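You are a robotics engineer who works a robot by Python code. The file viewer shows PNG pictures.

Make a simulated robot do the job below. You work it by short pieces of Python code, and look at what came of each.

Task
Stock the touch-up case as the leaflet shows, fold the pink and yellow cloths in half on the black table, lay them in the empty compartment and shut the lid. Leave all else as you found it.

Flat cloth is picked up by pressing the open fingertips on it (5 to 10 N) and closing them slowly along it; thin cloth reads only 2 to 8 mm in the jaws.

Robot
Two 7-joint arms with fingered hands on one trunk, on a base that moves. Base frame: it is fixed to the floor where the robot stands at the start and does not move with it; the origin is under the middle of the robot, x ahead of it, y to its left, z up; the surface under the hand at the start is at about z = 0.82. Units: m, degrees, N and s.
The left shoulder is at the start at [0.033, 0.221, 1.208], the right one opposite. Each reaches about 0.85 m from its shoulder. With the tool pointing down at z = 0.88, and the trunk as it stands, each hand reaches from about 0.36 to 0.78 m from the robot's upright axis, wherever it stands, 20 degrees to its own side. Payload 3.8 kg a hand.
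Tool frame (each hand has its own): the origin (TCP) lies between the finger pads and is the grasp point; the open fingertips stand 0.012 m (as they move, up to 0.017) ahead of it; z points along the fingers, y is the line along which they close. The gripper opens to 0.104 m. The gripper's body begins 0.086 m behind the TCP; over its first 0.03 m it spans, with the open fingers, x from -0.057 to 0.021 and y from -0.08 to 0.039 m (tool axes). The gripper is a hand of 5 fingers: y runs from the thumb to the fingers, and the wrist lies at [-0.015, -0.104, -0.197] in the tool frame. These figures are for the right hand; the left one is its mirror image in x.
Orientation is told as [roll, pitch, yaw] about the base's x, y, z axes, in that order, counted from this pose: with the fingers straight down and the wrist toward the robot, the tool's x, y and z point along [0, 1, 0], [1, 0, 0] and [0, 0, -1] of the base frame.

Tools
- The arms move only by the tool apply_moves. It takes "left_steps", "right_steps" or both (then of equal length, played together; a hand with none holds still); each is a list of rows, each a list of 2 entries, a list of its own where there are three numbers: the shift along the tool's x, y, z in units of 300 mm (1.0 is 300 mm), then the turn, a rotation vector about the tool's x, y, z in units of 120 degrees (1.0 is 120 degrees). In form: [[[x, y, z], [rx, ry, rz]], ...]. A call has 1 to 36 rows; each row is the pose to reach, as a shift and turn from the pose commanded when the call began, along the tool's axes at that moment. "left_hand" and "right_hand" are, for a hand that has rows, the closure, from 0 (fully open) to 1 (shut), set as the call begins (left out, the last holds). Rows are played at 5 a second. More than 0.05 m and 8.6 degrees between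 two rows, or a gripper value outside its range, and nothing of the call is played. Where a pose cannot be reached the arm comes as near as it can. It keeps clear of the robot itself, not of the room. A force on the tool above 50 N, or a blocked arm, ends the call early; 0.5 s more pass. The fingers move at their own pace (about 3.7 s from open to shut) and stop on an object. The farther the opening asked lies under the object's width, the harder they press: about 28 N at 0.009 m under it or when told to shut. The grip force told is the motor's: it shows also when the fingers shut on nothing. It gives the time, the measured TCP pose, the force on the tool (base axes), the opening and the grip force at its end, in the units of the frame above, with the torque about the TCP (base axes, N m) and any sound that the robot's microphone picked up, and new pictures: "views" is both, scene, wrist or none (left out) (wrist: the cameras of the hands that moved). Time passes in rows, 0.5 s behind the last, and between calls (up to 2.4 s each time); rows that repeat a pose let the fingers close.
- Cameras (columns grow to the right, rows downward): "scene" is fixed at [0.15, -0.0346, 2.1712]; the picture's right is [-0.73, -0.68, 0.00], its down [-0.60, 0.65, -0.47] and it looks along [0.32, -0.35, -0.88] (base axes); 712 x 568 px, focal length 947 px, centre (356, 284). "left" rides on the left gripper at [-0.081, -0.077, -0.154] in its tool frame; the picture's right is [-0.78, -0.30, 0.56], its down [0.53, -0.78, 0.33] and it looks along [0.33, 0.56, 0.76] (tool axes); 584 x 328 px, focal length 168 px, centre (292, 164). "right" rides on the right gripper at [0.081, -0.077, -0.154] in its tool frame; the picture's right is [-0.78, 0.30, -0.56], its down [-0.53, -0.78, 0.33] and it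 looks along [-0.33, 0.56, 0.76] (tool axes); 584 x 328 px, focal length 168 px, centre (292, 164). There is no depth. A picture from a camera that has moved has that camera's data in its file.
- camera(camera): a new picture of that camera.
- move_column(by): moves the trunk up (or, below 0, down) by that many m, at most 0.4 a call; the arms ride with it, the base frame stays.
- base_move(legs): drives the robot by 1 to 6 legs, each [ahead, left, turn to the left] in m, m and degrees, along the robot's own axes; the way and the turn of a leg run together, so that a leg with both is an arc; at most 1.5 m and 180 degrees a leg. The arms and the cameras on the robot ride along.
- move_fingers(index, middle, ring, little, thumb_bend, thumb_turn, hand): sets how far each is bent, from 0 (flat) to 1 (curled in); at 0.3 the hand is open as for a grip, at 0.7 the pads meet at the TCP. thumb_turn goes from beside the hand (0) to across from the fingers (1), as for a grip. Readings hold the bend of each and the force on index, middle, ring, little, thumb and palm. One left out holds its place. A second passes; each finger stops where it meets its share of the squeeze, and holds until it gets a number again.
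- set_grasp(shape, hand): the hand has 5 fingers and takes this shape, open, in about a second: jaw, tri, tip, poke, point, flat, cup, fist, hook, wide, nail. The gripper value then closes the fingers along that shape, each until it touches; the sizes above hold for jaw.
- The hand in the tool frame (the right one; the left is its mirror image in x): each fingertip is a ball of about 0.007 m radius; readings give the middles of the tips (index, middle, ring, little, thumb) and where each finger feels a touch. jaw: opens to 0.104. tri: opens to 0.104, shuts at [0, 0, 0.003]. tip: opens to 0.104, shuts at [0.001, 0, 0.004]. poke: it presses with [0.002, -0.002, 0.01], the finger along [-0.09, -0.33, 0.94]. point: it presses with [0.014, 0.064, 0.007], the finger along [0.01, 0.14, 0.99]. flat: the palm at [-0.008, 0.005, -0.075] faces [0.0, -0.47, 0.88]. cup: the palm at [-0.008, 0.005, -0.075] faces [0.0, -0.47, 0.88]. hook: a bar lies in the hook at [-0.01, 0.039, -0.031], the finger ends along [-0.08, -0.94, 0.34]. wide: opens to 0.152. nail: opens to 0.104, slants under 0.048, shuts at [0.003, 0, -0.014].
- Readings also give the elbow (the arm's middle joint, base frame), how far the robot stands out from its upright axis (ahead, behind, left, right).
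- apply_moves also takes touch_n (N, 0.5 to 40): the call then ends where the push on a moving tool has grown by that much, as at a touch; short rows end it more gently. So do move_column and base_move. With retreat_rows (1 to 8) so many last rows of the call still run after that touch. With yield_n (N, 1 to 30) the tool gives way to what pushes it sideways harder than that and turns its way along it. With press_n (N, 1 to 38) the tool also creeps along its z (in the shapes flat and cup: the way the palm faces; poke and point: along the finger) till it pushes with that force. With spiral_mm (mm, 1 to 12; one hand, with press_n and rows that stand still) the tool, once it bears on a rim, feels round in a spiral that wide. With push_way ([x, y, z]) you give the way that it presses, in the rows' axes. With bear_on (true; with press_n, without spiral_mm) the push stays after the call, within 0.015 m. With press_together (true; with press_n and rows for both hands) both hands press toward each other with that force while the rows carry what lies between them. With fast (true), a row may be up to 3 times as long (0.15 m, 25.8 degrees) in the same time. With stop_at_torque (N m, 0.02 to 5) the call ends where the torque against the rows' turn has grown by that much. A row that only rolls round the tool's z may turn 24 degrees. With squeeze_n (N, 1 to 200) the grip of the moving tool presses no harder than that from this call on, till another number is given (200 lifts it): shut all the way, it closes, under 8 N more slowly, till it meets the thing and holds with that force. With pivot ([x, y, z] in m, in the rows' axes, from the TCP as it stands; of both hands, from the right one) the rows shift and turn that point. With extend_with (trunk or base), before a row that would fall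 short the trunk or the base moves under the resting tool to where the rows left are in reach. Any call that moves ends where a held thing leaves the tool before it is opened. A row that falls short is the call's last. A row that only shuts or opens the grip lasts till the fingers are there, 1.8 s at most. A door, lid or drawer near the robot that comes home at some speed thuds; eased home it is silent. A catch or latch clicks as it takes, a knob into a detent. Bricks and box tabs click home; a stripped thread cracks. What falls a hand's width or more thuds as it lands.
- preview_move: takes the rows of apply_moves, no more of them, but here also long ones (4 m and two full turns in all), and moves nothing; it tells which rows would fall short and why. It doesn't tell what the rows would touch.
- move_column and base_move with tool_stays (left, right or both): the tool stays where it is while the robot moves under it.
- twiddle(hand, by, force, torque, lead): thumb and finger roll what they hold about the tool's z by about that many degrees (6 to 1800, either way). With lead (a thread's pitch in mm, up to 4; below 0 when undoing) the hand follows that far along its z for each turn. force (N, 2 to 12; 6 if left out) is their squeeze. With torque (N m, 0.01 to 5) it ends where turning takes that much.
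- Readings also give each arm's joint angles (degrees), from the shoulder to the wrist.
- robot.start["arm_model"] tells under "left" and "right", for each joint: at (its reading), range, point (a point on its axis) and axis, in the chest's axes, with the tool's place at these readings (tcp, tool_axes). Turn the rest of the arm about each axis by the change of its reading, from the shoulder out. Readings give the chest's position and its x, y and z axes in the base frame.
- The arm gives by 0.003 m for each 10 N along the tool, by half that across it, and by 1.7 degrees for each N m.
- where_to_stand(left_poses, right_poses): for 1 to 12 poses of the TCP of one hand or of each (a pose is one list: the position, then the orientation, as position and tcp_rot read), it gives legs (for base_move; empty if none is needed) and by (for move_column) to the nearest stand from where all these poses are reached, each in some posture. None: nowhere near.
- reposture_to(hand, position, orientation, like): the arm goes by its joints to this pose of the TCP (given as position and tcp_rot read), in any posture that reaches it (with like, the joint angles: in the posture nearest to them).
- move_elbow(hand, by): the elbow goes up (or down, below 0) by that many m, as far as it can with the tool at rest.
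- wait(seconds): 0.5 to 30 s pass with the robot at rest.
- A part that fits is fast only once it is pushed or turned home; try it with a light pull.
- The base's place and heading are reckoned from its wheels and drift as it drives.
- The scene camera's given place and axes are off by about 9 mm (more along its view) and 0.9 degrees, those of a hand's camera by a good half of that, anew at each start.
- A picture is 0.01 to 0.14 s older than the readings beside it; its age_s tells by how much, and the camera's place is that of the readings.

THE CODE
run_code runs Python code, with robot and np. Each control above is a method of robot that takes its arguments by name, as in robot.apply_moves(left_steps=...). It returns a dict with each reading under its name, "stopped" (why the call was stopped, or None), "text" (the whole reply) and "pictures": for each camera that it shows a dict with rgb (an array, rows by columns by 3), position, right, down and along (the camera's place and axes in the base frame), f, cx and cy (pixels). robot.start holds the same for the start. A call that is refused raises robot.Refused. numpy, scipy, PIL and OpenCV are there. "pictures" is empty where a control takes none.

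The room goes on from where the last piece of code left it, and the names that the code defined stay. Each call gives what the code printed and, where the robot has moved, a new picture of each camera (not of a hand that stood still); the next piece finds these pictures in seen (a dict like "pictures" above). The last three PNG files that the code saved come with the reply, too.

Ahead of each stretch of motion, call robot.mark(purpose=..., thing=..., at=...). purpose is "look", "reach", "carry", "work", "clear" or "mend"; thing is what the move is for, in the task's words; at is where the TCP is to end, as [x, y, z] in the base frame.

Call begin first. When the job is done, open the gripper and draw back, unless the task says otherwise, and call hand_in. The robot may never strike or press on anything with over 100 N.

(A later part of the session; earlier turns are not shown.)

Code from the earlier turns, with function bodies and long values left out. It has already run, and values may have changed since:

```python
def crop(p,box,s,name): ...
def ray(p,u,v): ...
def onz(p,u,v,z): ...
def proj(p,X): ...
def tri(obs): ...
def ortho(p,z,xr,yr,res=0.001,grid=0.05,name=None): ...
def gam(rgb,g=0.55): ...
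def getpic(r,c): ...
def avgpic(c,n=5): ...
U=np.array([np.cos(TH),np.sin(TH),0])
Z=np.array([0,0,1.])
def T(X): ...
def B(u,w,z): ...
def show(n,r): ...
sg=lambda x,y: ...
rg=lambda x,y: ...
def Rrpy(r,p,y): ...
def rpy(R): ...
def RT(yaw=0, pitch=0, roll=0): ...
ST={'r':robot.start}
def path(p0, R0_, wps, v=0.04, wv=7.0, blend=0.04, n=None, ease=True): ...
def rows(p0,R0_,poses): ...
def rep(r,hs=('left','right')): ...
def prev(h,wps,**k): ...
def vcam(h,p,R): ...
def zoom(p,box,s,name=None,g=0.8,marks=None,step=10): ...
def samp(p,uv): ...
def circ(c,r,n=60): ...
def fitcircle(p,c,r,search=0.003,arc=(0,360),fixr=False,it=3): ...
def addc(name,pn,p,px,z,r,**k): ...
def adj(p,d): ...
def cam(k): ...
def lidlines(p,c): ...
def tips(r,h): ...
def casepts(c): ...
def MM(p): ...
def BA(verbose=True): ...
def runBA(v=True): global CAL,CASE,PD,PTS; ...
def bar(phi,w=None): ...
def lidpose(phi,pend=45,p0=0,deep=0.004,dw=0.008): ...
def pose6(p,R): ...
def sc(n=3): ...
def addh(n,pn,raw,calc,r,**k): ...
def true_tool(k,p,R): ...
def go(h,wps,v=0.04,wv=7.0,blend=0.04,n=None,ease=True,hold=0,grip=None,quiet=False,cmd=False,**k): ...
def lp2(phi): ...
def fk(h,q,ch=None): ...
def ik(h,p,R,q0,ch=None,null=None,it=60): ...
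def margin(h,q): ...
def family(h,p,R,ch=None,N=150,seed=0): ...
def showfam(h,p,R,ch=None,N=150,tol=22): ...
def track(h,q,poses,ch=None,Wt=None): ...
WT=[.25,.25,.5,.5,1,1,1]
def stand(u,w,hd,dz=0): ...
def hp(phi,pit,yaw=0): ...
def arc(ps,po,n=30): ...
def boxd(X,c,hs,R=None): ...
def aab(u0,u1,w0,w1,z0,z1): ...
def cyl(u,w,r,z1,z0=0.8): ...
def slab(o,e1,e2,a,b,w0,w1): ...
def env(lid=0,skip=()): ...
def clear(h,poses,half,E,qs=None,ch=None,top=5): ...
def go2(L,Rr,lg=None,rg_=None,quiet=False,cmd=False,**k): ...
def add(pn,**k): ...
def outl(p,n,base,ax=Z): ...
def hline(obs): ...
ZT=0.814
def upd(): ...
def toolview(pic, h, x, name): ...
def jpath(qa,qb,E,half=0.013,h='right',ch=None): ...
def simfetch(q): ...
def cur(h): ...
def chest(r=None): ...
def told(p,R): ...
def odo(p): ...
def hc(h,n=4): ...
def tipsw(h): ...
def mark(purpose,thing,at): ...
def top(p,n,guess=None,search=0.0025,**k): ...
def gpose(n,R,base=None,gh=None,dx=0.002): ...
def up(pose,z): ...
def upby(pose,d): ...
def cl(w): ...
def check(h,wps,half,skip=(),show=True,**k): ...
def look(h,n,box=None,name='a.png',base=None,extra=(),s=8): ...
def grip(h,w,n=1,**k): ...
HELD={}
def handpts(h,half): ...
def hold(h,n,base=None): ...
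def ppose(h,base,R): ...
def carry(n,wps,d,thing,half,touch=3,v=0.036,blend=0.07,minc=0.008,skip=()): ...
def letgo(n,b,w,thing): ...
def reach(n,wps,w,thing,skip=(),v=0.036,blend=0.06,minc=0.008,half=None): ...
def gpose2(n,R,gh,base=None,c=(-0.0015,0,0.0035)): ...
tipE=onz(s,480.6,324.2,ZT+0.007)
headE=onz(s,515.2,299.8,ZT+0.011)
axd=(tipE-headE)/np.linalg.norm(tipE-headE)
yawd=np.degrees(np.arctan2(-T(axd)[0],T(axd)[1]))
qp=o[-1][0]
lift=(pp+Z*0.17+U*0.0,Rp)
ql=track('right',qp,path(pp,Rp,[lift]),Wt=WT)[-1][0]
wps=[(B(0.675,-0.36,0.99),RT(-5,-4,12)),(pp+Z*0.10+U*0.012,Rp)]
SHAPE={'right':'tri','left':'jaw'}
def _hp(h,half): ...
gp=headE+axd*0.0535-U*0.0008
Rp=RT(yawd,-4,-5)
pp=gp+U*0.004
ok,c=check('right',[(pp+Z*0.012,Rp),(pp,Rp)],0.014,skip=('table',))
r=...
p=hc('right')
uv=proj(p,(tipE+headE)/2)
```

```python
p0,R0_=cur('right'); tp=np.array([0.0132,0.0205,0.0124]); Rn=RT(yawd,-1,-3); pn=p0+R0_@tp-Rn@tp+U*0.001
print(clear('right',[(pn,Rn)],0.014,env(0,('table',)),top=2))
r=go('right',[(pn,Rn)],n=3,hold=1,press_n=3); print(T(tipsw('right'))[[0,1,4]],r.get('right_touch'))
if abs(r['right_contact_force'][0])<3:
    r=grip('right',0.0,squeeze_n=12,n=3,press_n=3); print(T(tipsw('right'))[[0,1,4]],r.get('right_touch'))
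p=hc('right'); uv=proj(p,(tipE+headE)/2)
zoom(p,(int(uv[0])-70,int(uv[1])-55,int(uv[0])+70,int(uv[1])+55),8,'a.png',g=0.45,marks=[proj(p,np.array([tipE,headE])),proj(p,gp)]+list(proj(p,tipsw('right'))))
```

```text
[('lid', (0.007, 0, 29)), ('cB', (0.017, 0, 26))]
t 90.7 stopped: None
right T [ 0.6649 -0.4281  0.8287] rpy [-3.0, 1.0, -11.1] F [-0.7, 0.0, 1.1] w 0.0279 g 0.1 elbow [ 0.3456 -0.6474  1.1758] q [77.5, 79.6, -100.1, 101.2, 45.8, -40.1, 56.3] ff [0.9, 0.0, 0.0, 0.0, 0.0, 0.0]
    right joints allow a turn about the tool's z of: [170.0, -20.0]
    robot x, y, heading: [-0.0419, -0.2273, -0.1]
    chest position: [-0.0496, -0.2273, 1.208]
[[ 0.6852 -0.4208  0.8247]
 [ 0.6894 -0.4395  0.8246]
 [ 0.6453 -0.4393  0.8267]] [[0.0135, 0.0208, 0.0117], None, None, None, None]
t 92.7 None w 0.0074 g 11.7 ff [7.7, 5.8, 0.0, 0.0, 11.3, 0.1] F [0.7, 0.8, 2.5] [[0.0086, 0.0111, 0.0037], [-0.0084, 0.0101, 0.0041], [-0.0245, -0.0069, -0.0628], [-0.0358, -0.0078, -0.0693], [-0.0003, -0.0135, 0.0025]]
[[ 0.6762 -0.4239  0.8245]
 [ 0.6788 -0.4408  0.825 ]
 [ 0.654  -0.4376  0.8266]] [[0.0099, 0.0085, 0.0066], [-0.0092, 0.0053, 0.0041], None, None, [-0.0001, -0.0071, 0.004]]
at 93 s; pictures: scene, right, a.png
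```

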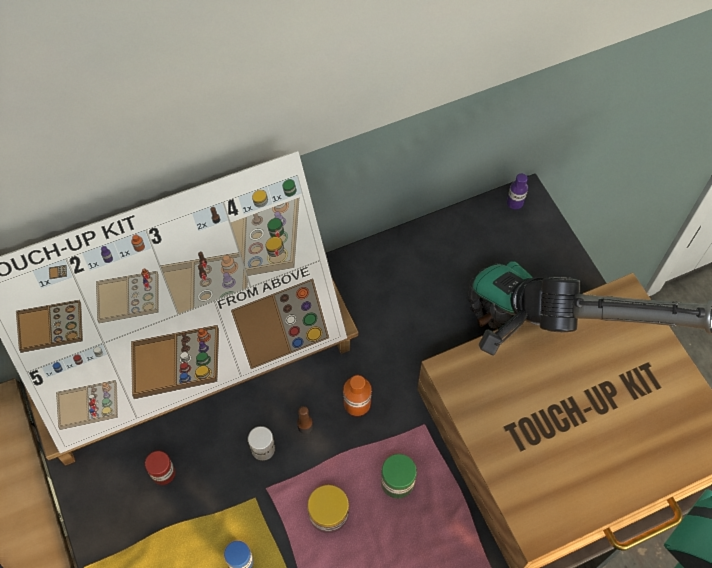

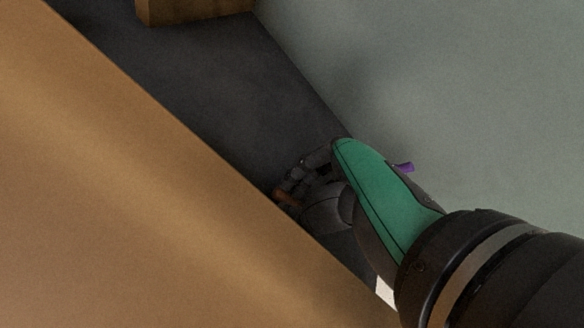

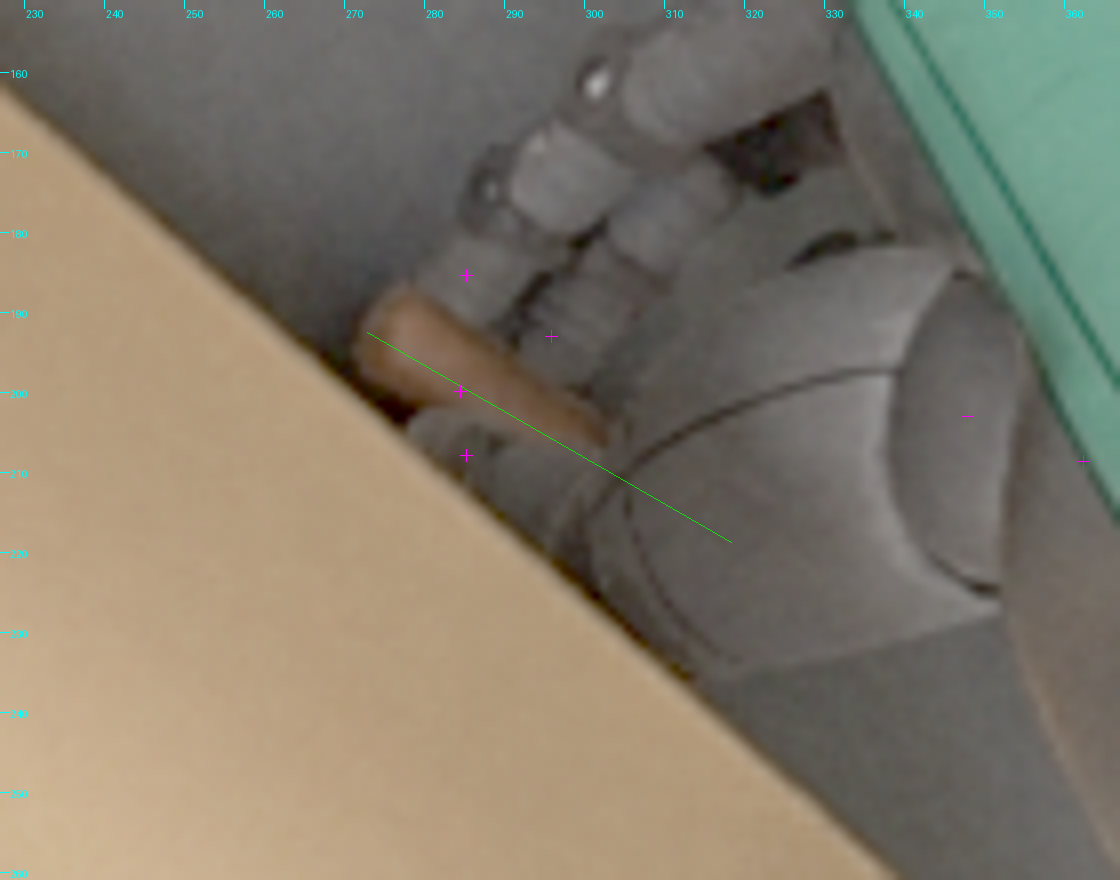

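```python
p0,R0_=cur('right'); sh_=U*0.0015+Z*0.0015
HELD['right']=('d2',R0_.T@(headE+sh_-p0),R0_.T@axd); print(HELD['right'])
lift=(B(0.655,-0.40,0.985),RT(yawd,0,0))
wps=[(p0+Z*0.02+U*0.004,R0_),(p0+Z*0.11+U*0.008,R0_),lift]
ok,c=check('right',wps,0.005,skip=('table',),v=0.016,blend=0.03)
mark('mend','the fallen dauber, to stand it up on the lid',B(0.575,-0.35,0.97))
r=go('right',wps,v=0.016,blend=0.03); print(r.get('right_touch'),r['right_fingertips'])
p_,R_=cur('right'); b=p_+R_@HELD['right'][1]; a_=R_@HELD['right'][2]
p=hc('right'); zoom(p,(230,150,370,260),8,'a.png',g=0.5,marks=[proj(p,np.array([b,b+a_*0.07]))]+list(proj(p,tipsw('right'))))
s=sc(); uv=proj(s,b); zoom(s,(int(uv[0])-70,int(uv[1])-50,int(uv[0])+50,int(uv[1])+50),9,'b.png',g=0.5,marks=[proj(s,np.array([b,b+a_*0.07]))])
ql=np.array(r['right_joint angles'])
for (u,w,yaw,hh) in [(0.575,-0.35,25,0.03),(0.575,-0.35,30,0.05),(0.58,-0.37,20,0.04),(0.58,-0.37,35,0.04)]:
    R=RT(yaw,0,84); ph=B(u,w,0.916+0.054+hh); q,e=ik('right',ph,R,[75,85,-100,91,14,56,137]); print(u,w,yaw,hh,q.round(0),jpath(ql,q,env(0),0.005))
```

```text
('d2', array([-0.05228966, -0.00179912,  0.00507534]), array([0.99998842, 0.00164458, 0.0045223 ]))
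13 rows ['every row is in reach'] [('lid', (0.007, 0, 29)), ('cB', (0.024, 0, 26)), ('div', (0.034, 0, 26)), ('floor', (0.038, 0, 25))] q [ 86.  86. -85. 114.  62. -59.  47.] minmarg 30.0 q6 59.0
t 94.2 stopped: stopped in row 6 (right hand): the held thing left the tool; the commanded pose is now the measured one
right T [ 0.6714 -0.4279  0.9036] rpy [-3.1, 0.9, -11.1] F [-0.1, -0.1, 0.3] w 0.0 g 3.5 elbow [ 0.3315 -0.6587  1.19  ] q [82.8, 83.8, -93.9, 105.9, 55.5, -48.9, 46.8] ff [0.1, 0.0, 0.0, 0.1, 0.1, 0.0]
    right joints allow a turn about the tool's z of: [150.0, -170.0]
    robot x, y, heading: [-0.0419, -0.2273, -0.1]
    chest position: [-0.0495, -0.2271, 1.208]
    stopped in row 6 (right hand): the held thing left the tool; the commanded pose is now the measured one
None [[0.0088, 0.0059, 0.0037], [-0.008, 0.0037, 0.0037], [-0.0246, -0.0061, -0.0576], [-0.0369, -0.0085, -0.063], [0.0, -0.0064, 0.0039]]
0.575 -0.35 25 0.03 [  73.   89. -101.   94.   18.   54.  138.] ([('lid', (0.025, 25, 50)), ('cB', (0.062, 0, 24))], [[0.71, -0.4, 0.92], [0.7, -0.36, 0.96], [0.65, -0.34, 0.98]])
0.575 -0.35 30 0.05 [  76.   87. -100.   91.   12.   58.  145.] ([('lid', (0.032, 0, 26)), ('cB', (0.062, 0, 24))], [[0.72, -0.39, 0.93], [0.71, -0.35, 0.98], [0.66, -0.34, 1.01]])
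0.58 -0.37 20 0.04 [  73.   93. -101.   96.   20.   51.  137.] ([('lid', (0.032, 0, 26)), ('cB', (0.062, 0, 24))], [[0.71, -0.4, 0.92], [0.7, -0.37, 0.96], [0.65, -0.36, 0.99]])
0.58 -0.37 35 0.04 [  75.   83. -101.   82.   10.   68.  146.] ([('lid', (0.032, 0, 26)), ('cB', (0.062, 0, 24))], [[0.73, -0.39, 0.94], [0.73, -0.36, 0.98], [0.67, -0.34, 1.0]])
at 94 s; pictures: scene, right, a.png, b.png
```

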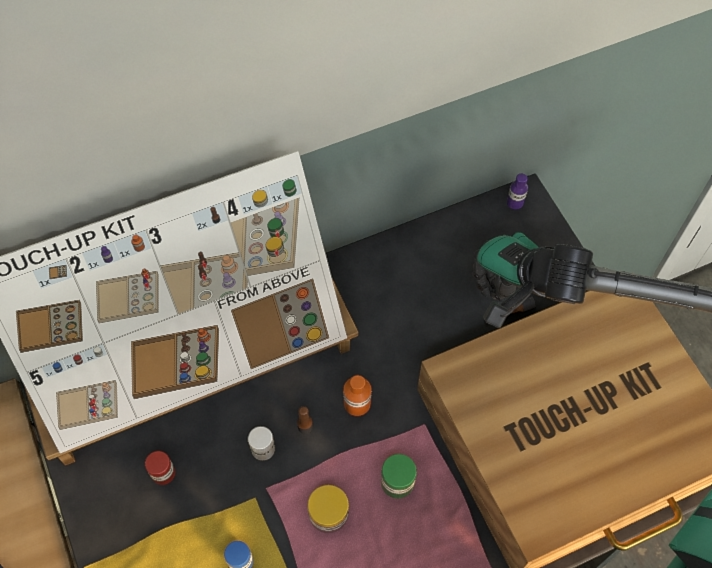

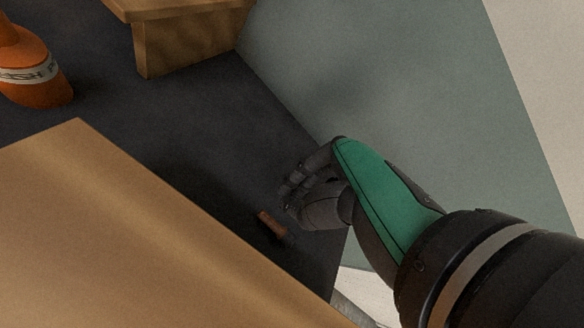

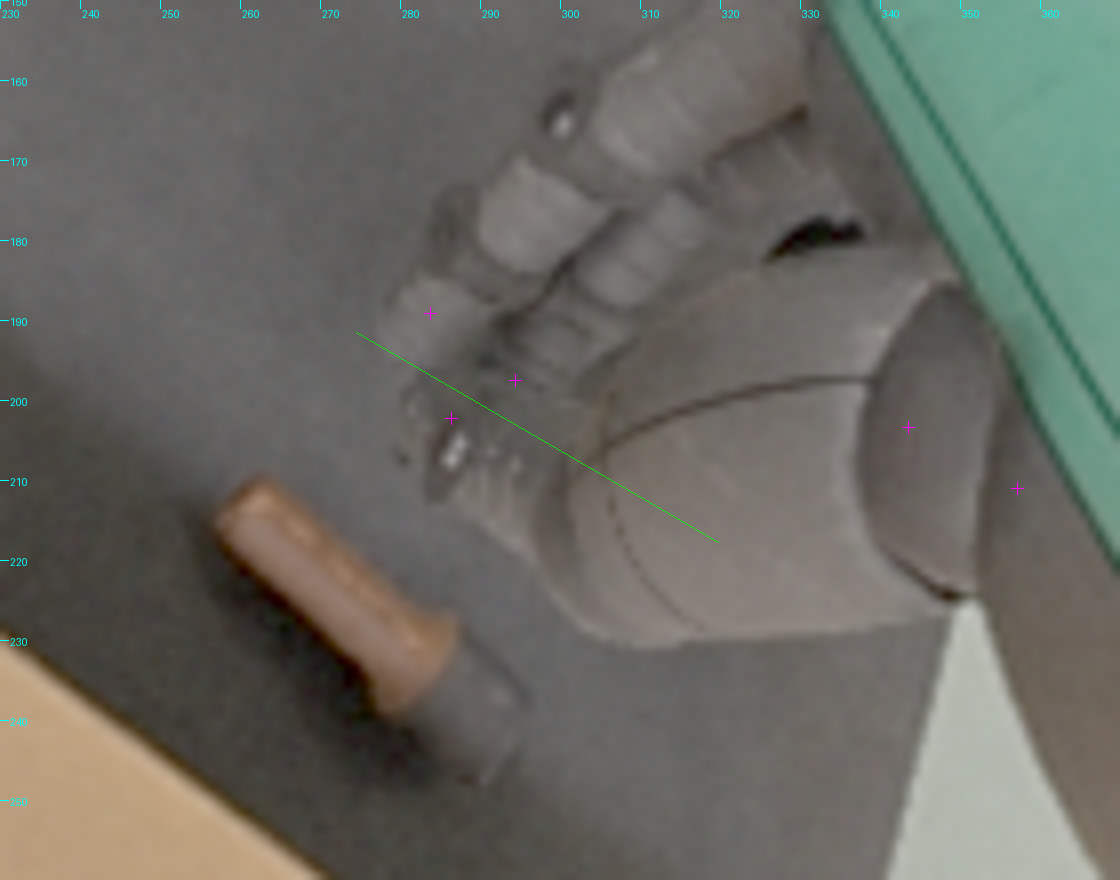

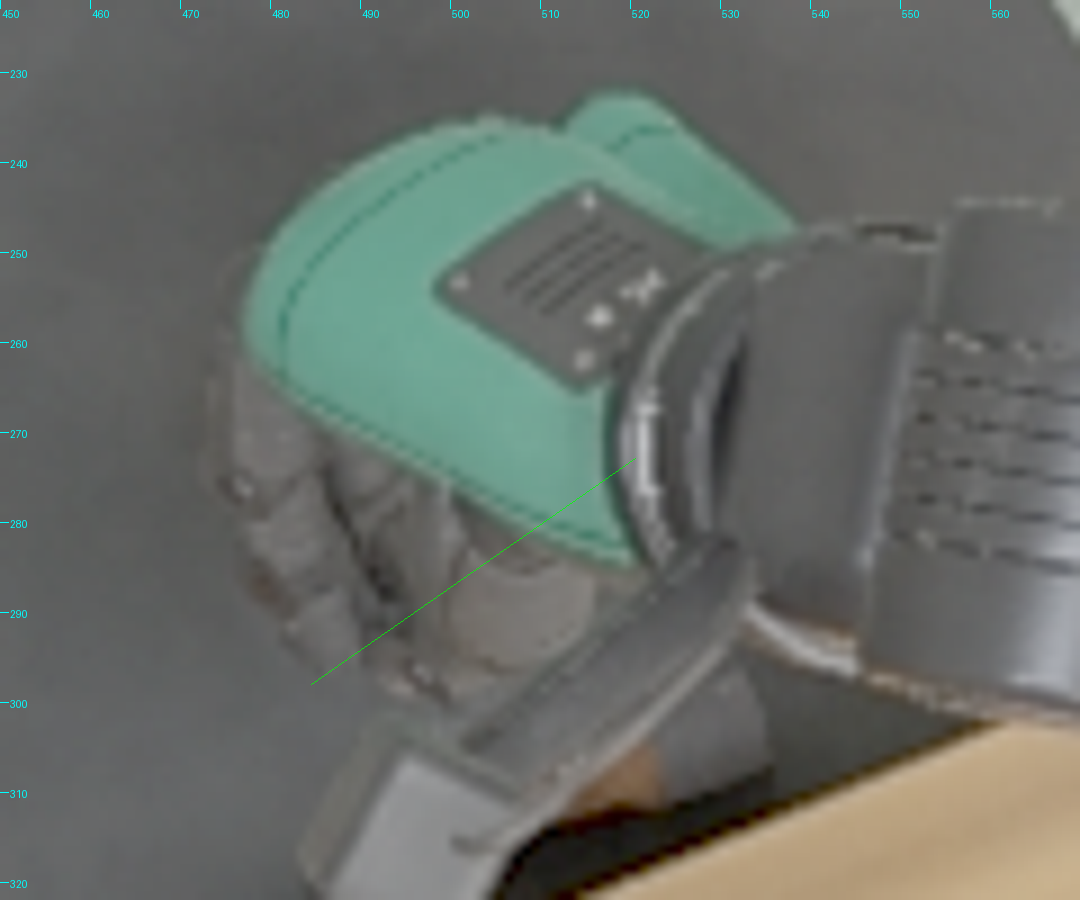

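```python
HELD.pop('right',None)
p=hc('right',6)
tipE=onz(p,259.3,212.6,ZT+0.0075); neck=onz(p,283.0,233.3,ZT+0.0105); headE=onz(p,292.5,242.0,ZT+0.0115)
print(T(tipE),T(neck),T(headE),np.linalg.norm(tipE-headE))
s=sc(); print('scene head end',T(onz(s,533.2,301.8,ZT+0.0115)),'neck',T(onz(s,523.3,305.3,ZT+0.0105)))
axd=(tipE-neck)/np.linalg.norm(tipE-neck); yawd=np.degrees(np.arctan2(-T(axd)[0],T(axd)[1])); print(yawd)
zoom(p,(235,190,315,265),12,'a.png',g=0.5,marks=[proj(p,np.array([tipE,neck,headE]))],step=5)
```

```text
[ 0.6651 -0.4429  0.8215] [ 0.6638 -0.4932  0.8245] [ 0.6628 -0.5149  0.8255] 0.07216041960620988
scene head end [ 0.6599 -0.5104  0.8255] neck [ 0.6611 -0.4934  0.8245]
-1.532650979414745
at 94 s; pictures: a.png
```

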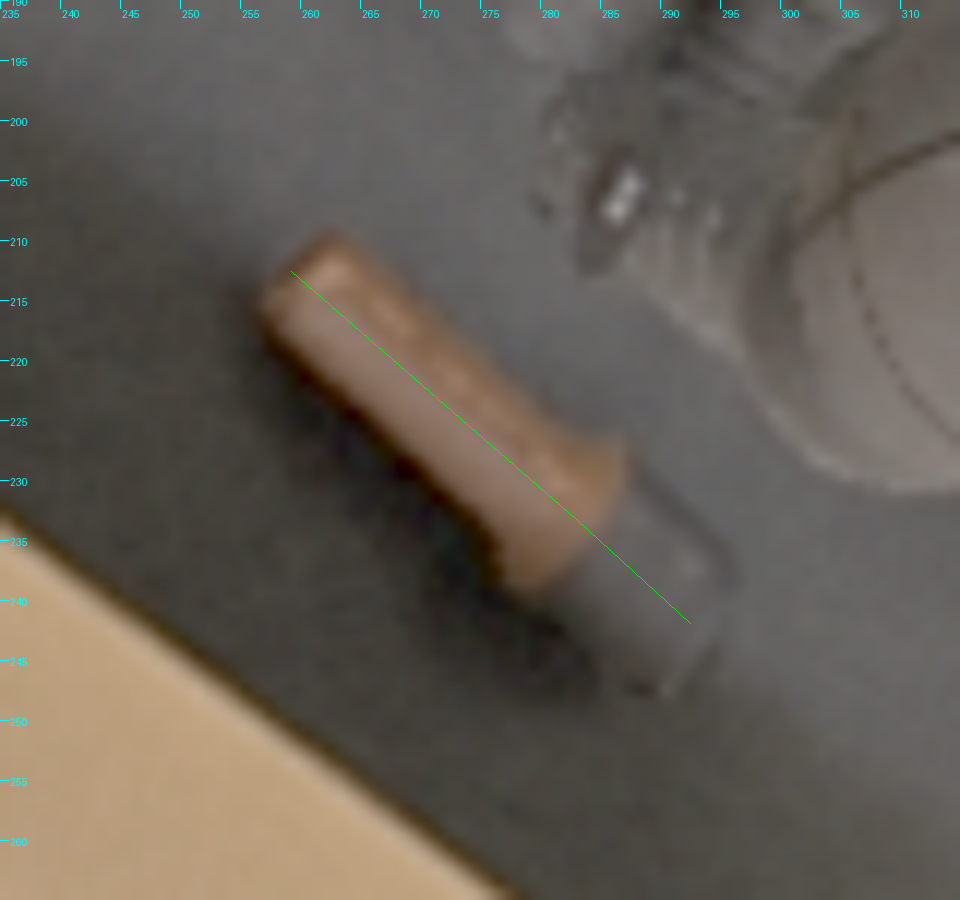

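```python
tipE=B(0.6642,-0.4430,ZT+0.0078); headE=B(0.6615,-0.5128,ZT+0.0118); axd=(tipE-headE)/np.linalg.norm(tipE-headE); yawd=-2.0
gp=headE+axd*0.052
mark('mend','the fallen dauber',gp)
r=go('right',[(B(0.695,-0.455,0.925),RT(yawd,-6,0))],n=4,quiet=True)
r=robot.set_grasp(shape='nail',hand='right'); ST['r']=r; SHAPE['right']='tip'; print(r['right_fingertips'],r['right_width'])
r=go('right',[(B(0.69,-0.461,0.895),RT(yawd,-8,0))],n=6,hold=7,grip=cl(0.026)); print(r['right_fingertips'],r['right_bend'])
p=hc('right',6); zoom(p,(225,130,370,265),8,'a.png',g=0.5,marks=[proj(p,np.array([tipE,headE]))]+list(proj(p,tipsw('right'))))
toolview(avgpic('right',4),'right',0.003,'').save('b.png')
```

```text
[[0.0013, 0.0571, 0.0025], [-0.0083, -0.006, -0.0437], [-0.0253, -0.0082, -0.0572], [-0.0365, -0.0067, -0.0635], [-0.0001, -0.0567, 0.0023]] 0.098
t 99.0 stopped: None
right T [ 0.6886 -0.4544  0.8956] rpy [0.1, 8.0, -25.2] F [0.2, -0.3, 0.4] w 0.0264 g 0.2 elbow [ 0.3474 -0.6467  1.1861] q [82.1, 79.7, -91.7, 95.9, 63.4, -55.8, 51.2] ff [0.1, 0.0, 0.0, 0.0, 0.0, 0.0]
    right joints allow a turn about the tool's z of: [130.0, -110.0]
    robot x, y, heading: [-0.0419, -0.2273, -0.1]
    chest position: [-0.0494, -0.2272, 1.208]
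[[0.0034, 0.0198, -0.0137], [-0.0094, -0.0032, -0.0467], [-0.0248, -0.0065, -0.0545], [-0.0361, -0.0076, -0.0614], [0.0022, -0.0208, -0.0146]] [0.71, 0.93, 0.95, 0.96, 0.5, 1.0]
at 99 s; pictures: scene, right, a.png, b.png
```

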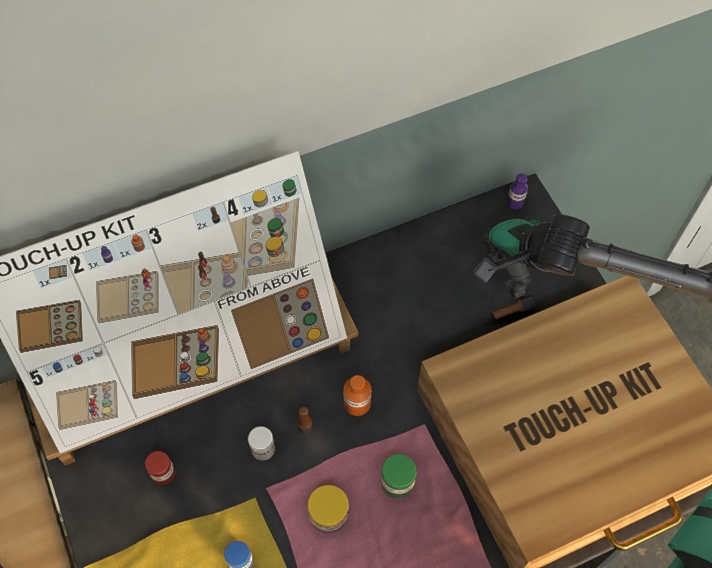

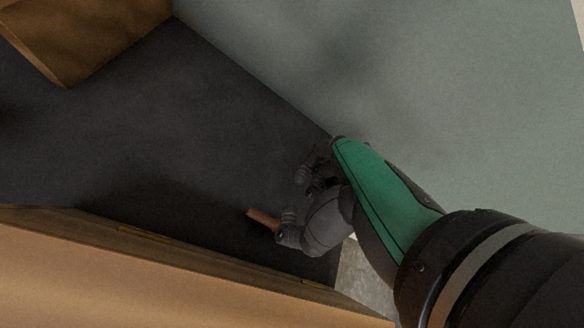

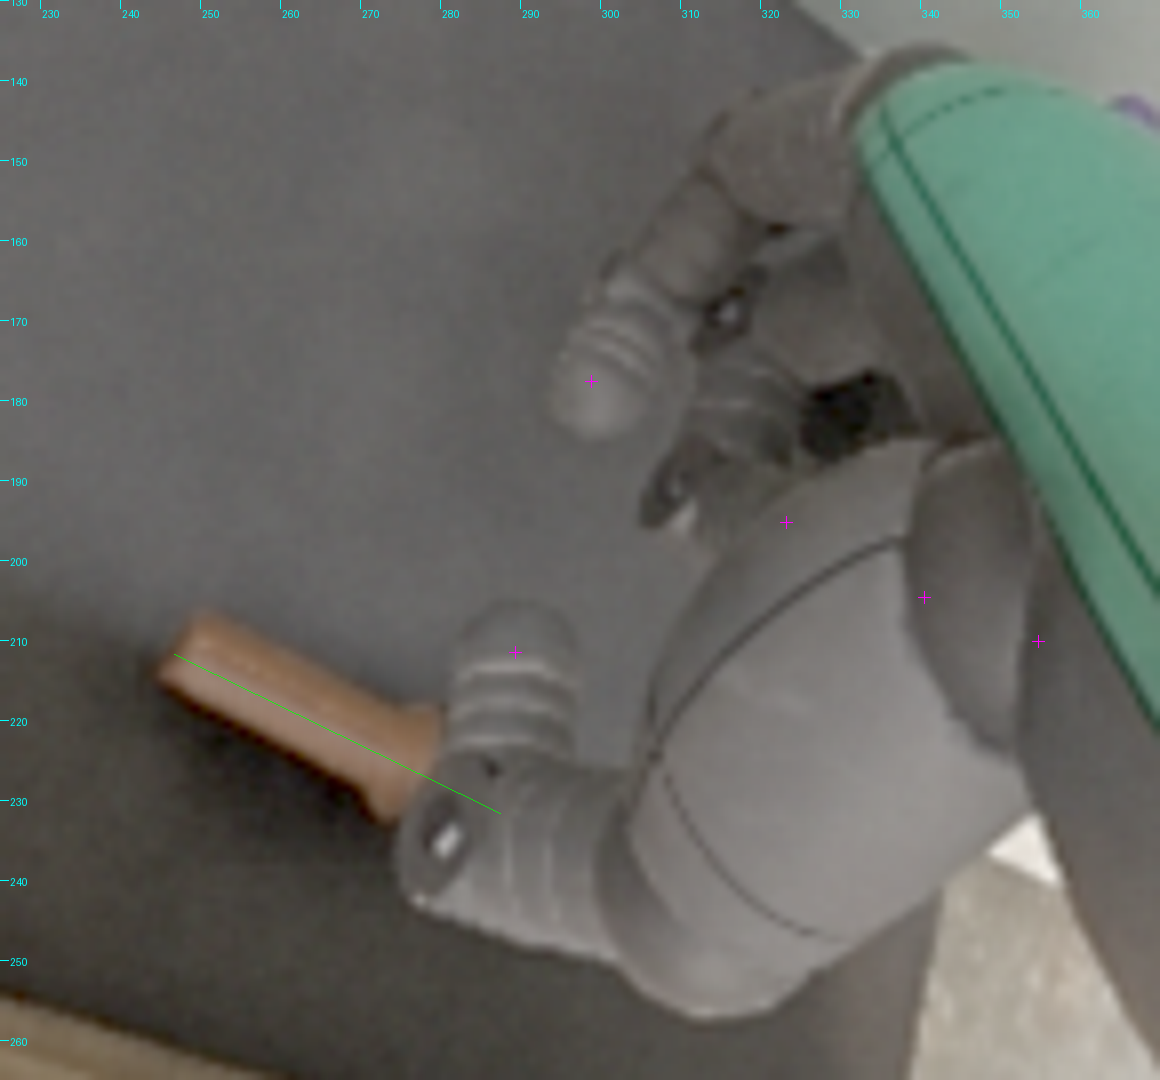

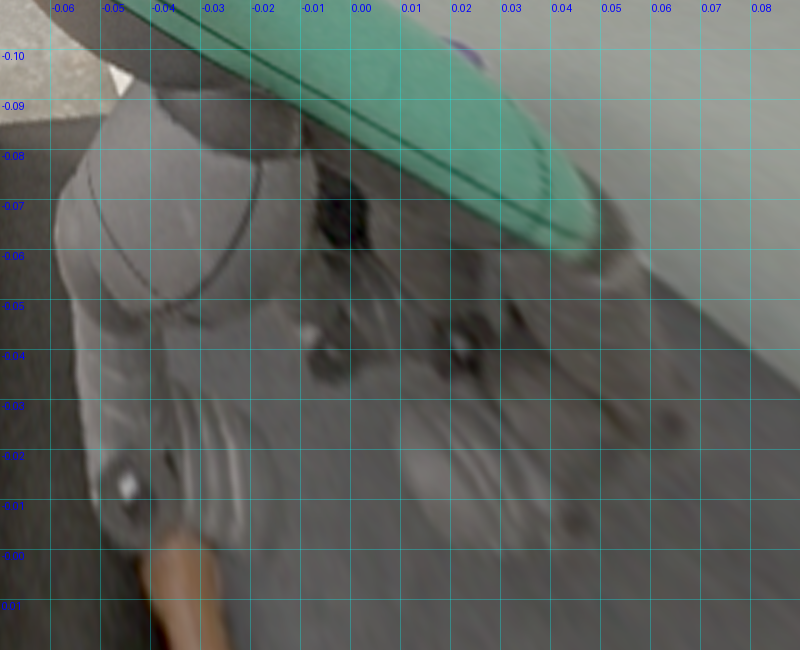

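```python
Rq=RT(0,0,0); pa=B(0.687,-0.476,0.8295)
r=go('right',[(pa+Z*0.04,Rq)],n=8,hold=1,grip=cl(0.075),quiet=True); tw=tipsw('right'); print(T(tw)[[0,4]],r['right_fingertips'][0],r['right_fingertips'][4])
off=cur('right')[0]-tw[4]; pa=B(0.6415,-0.476,0)+off; pa[2]=0.8295; print(T(pa))
r=go('right',[(pa+Z*0.012,Rq),(pa,Rq),(pa+U*0.008,Rq),(pa+U*0.066,RT(8))],v=0.005,blend=0.004,touch_n=5)
p=hc('right',6); zoom(p,(225,130,370,265),8,'a.png',g=0.5,marks=list(proj(p,tipsw('right'))))
s=sc(); zoom(s,(440,230,560,330),9,'b.png',g=0.5)
```

```text
[[ 0.7317 -0.4772  0.8649]
 [ 0.6402 -0.4775  0.8664]] [0.0, 0.0454, 0.0045] [-0.0004, -0.0461, 0.0034]
[ 0.6876 -0.4757  0.8295]
t 106.0 stopped: None
right T [ 0.7516 -0.4684  0.8297] rpy [-0.4, 0.1, -15.1] F [-0.1, 0.0, 0.5] w 0.0753 g 0.2 elbow [ 0.3761 -0.6171  1.165 ] q [77.7, 70.8, -98.1, 77.0, 65.1, -32.7, 38.5] ff [0.0, 0.1, 0.0, 0.1, 0.0, 0.0]
    right joints allow a turn about the tool's z of: [110.0, 0.0]
    robot x, y, heading: [-0.0419, -0.2273, -0.1]
    chest position: [-0.0497, -0.227, 1.2089]
at 106 s; pictures: scene, right, a.png, b.png
```

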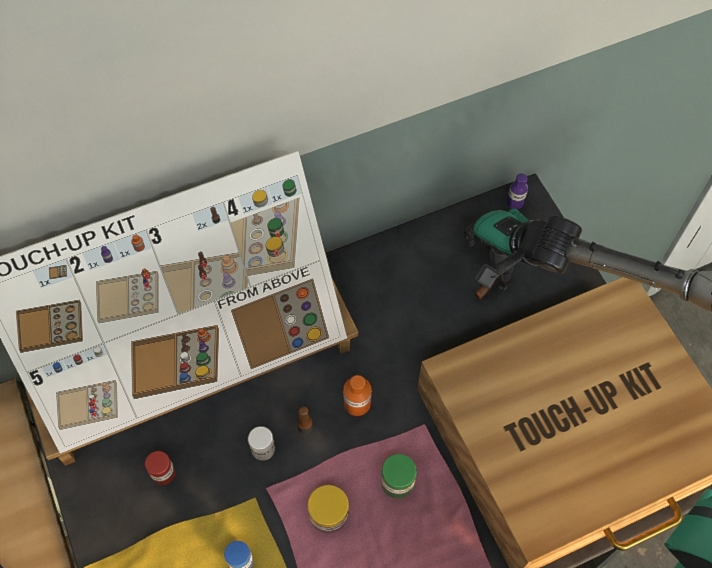

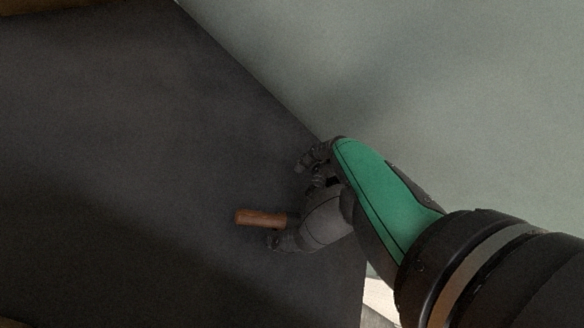

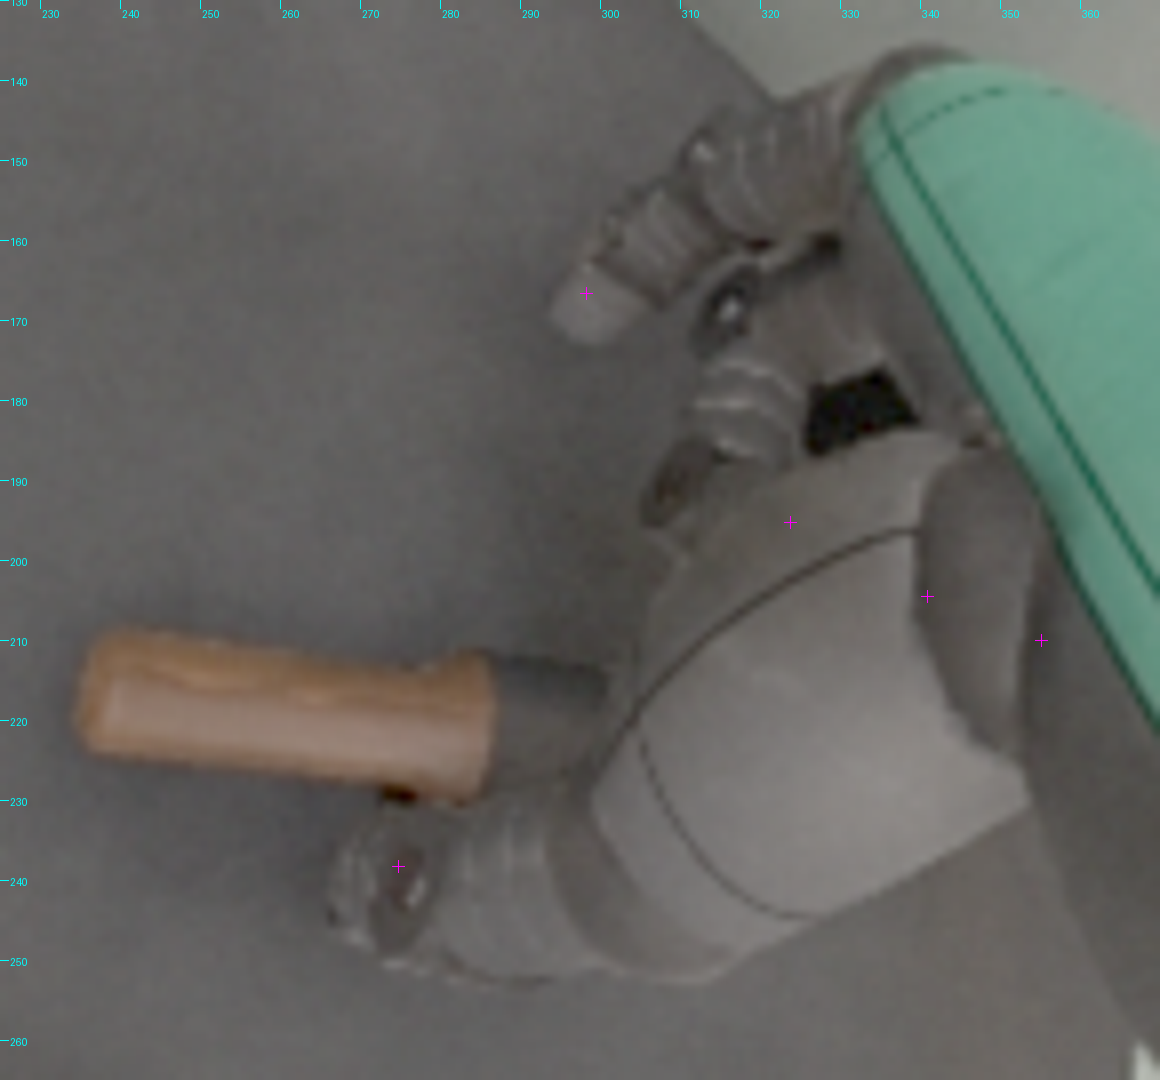

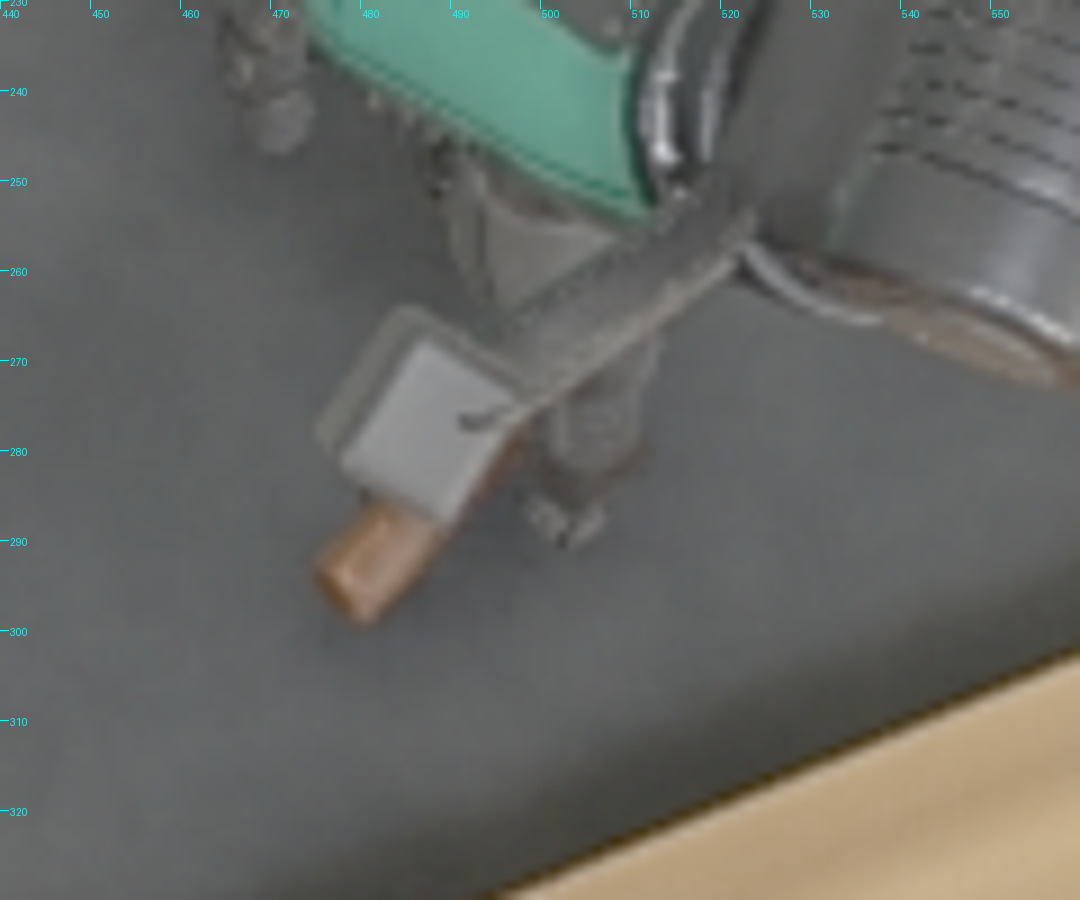

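```python
tipE=onz(p,236.6,216.3,ZT+0.0085); neck=onz(p,284.5,220.6,ZT+0.0112); print(T(tipE),T(neck),np.linalg.norm(tipE-neck),'scene tip',T(onz(s,478.3,295.8,ZT+0.0085)))
axd=(tipE-neck)/np.linalg.norm(tipE-neck); headE=neck-axd*0.0195; yawd=np.degrees(np.arctan2(-T(axd)[0],T(axd)[1])); print(yawd,T(headE))
hd=np.array([axd[0],axd[1],0]);hd/=np.linalg.norm(hd)
NP=np.array([0.003,0,-0.014])
def npose(X,R): return (X-R@NP,R)
gp=headE+axd*0.053; Rn=RT(yawd)
rim=headE.copy(); rim[2]=0.815
def pin(al):
    a=np.radians(al); return rim+hd*(0.053*np.cos(a)-0.011*np.sin(a))+Z*(0.053*np.sin(a)+0.011*np.cos(a))
print(T(gp),T(pin(-3)),T(pin(90)))
for ro in (0,20):
    wps=[upby(npose(gp,Rn),0.03),npose(gp,Rn)]+[npose(pin(a),RT(yawd,0,ro*max(a,0)/90)) for a in np.linspace(5,90,8)]
    check('right',wps,0.013,skip=('table',),v=0.01,blend=0.005)
```

```text
[ 0.7059 -0.4374  0.8225] [ 0.7291 -0.4837  0.8252] 0.05182659468028549 scene tip [ 0.7056 -0.4367  0.8225]
26.647155144184058 [ 0.7378 -0.5011  0.8262]
[ 0.7141 -0.4538  0.8235] [ 0.7138 -0.4533  0.8232] [ 0.7427 -0.5109  0.868 ]
19 rows ['every row is in reach'] [('lid', (0.028, 8, 42)), ('purple', (0.05, 18, 22)), ('cB', (0.061, 8, 27)), ('div', (0.061, 8, 27))] q [ 78.  76. -96.  72. 103. -31. -15.] minmarg 47.0 q6 32.0
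18 rows ['every row is in reach'] [('lid', (0.028, 7, 42)), ('purple', (0.032, 17, 38)), ('cB', (0.061, 7, 27)), ('div', (0.061, 7, 27))] q [ 73.  70. -93.  52. 142. -45. -41.] minmarg 22.0 q6 45.0
at 106 s; pictures: scene
```

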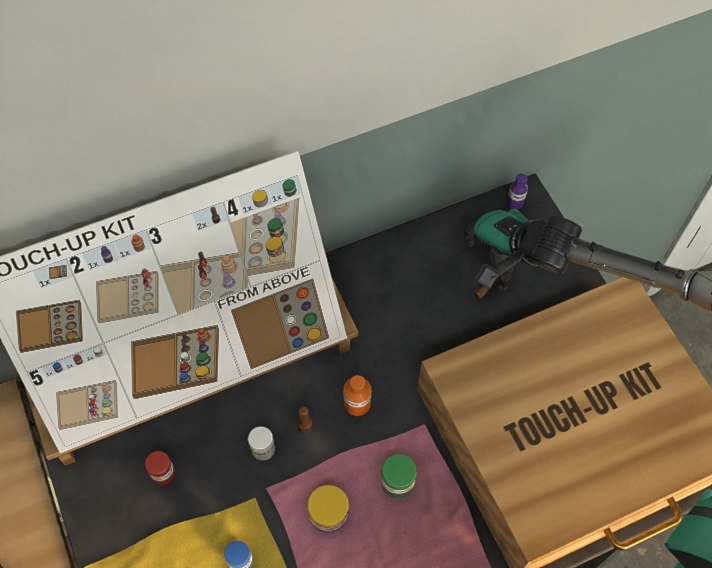

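```python
p0,R0_=cur('right'); g=npose(gp,Rn)
wps=[(p0-U*0.012+Z*0.018,R0_),(g[0]+Z*0.04,Rn),(g[0]+Z*0.016,Rn)]
r=go('right',wps,n=11,blend=0.01,hold=1,grip=cl(0.025)); print(r['right_fingertips'][0],r['right_fingertips'][4])
p=hc('right',6); zoom(p,(225,130,370,265),8,'b.png',g=0.5,marks=[proj(p,np.array([tipE,neck,headE])),proj(p,gp)]+list(proj(p,tipsw('right'))))
```

```text
t 108.6 stopped: None
right T [ 0.7139 -0.4505  0.8251] rpy [0.1, -0.4, 3.8] F [0.0, -0.1, 0.4] w 0.0254 g 0.1 elbow [ 0.358  -0.6358  1.169 ] q [75.2, 75.8, -97.1, 82.8, 83.3, -26.3, 7.5] ff [0.1, 0.1, 0.0, 0.1, 0.0, 0.0]
    right joints allow a turn about the tool's z of: [0.0, 0.0]
    robot x, y, heading: [-0.0419, -0.2273, -0.1]
    chest position: [-0.0497, -0.2271, 1.2089]
[0.0028, 0.0191, -0.0137] [0.0016, -0.021, -0.0148]
at 109 s; pictures: scene, right, b.png
```

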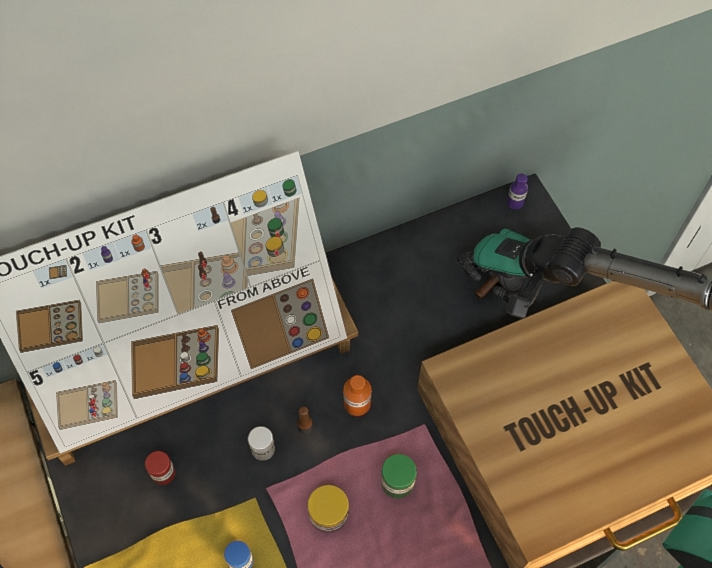

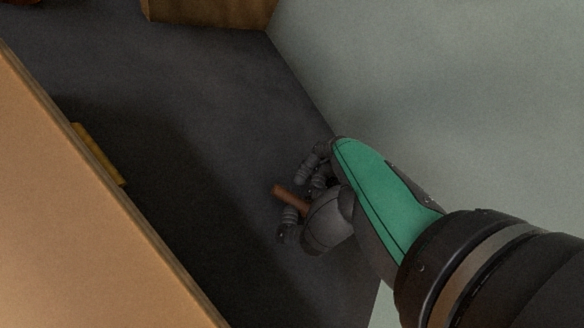

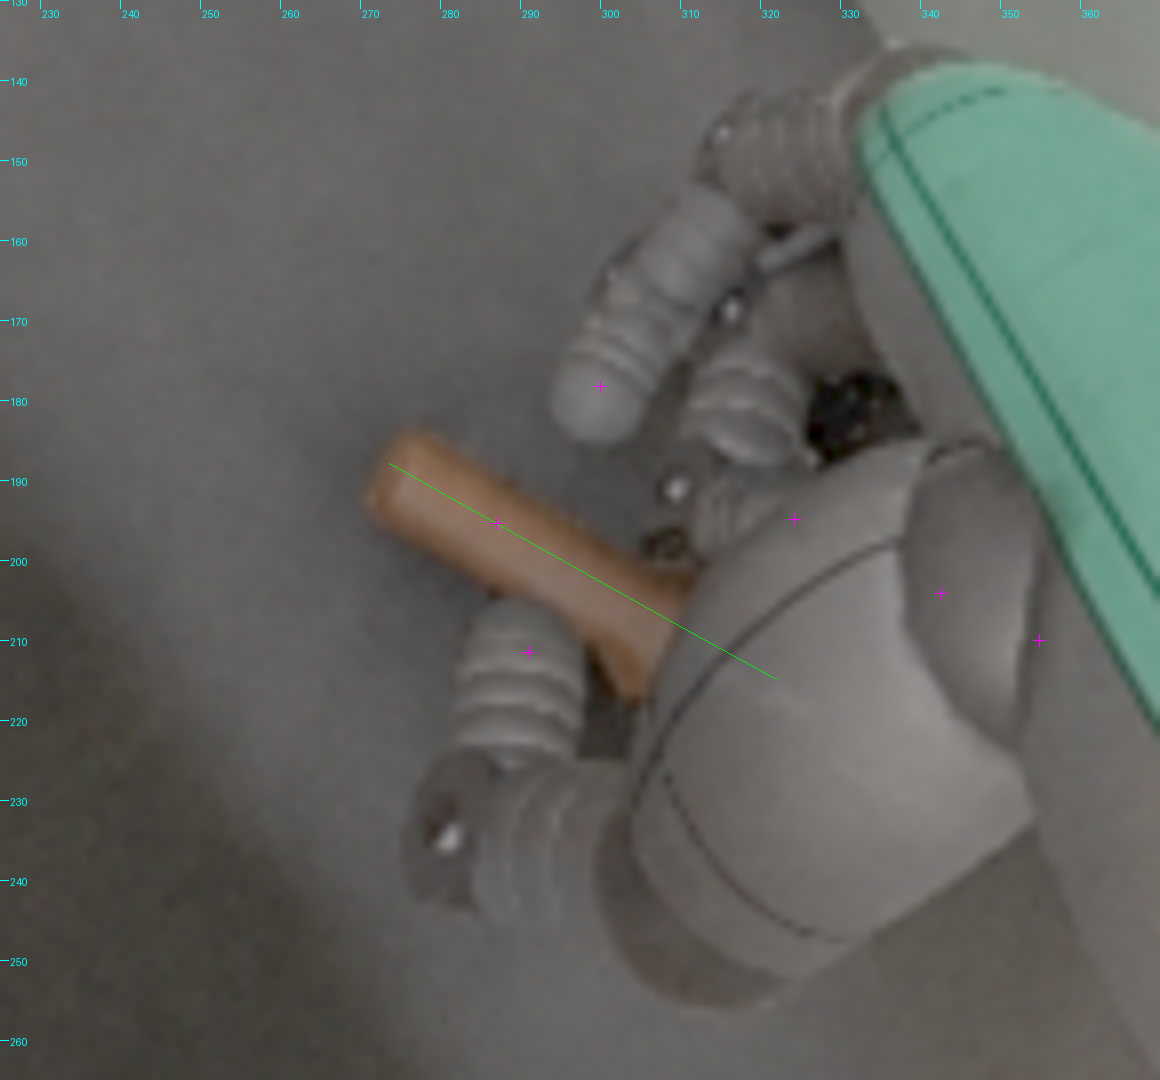

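```python
p0,R0_=cur('right')
r=go('right',[(p0-Z*0.008-R0_[:,1]*0.0005,Rn),(p0-Z*0.022-R0_[:,1]*0.0005,Rn)],v=0.003,ease=False,touch_n=3); print(r.get('right_touch'),T(tipsw('right'))[[0,4]])
if r['stopped']:
    r=grip('right',0.0,squeeze_n=4,n=3,press_n=3); print(r.get('right_touch'),T(tipsw('right'))[[0,4]],T(cur('right')[0]))
p=hc('right',6); zoom(p,(225,130,370,265),8,'b.png',g=0.5,marks=[proj(p,np.array([tipE,neck,headE])),proj(p,gp)]+list(proj(p,tipsw('right'))))
s=sc(); zoom(s,(440,230,560,330),9,'a.png',g=0.5,marks=[proj(s,np.array([tipE,neck,headE]))])
```

```text
t 110.8 stopped: stopped in row 8 (right hand): the force on the tool changed by as much as was asked; the commanded pose now lies on the row's line, as far along as the tool got
right T [ 0.7132 -0.4499  0.8091] rpy [0.1, 0.2, 3.8] F [-0.2, 0.0, 1.9] w 0.0254 g 0.1 elbow [ 0.3626 -0.6293  1.1629] q [73.4, 74.0, -97.2, 80.5, 84.2, -25.1, 6.6] ff [1.4, 0.0, 0.0, 0.0, 0.0, 0.0]
    right joints allow a turn about the tool's z of: [0.0, 0.0]
    robot x, y, heading: [-0.0419, -0.2273, -0.1]
    chest position: [-0.05, -0.2268, 1.2089]
    stopped in row 8 (right hand): the force on the tool changed by as much as was asked; the commanded pose now lies on the row's line, as far along as the tool got
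[[0.006, 0.0154, -0.0071], None, None, None, None] [[ 0.731  -0.4453  0.8227]
 [ 0.6958 -0.4644  0.824 ]]
t 112.7 None w 0.0102 g 4.2 ff [6.8, 0.0, 0.0, 0.0, 4.0, 0.1] F [-0.2, 0.1, 3.2] [[0.0024, 0.0117, -0.0133], [-0.0094, -0.0049, -0.0554], [-0.0242, -0.0062, -0.0612], [-0.0361, -0.0069, -0.0665], [0.0034, -0.0139, -0.0148]]
[[0.0052, 0.0091, -0.0108], None, None, None, [0.003, -0.0082, -0.0151]] [[ 0.7242 -0.4496  0.8221]
 [ 0.7009 -0.4602  0.8237]] [ 0.7148 -0.457   0.8088]
at 113 s; pictures: scene, right, b.png, a.png
```

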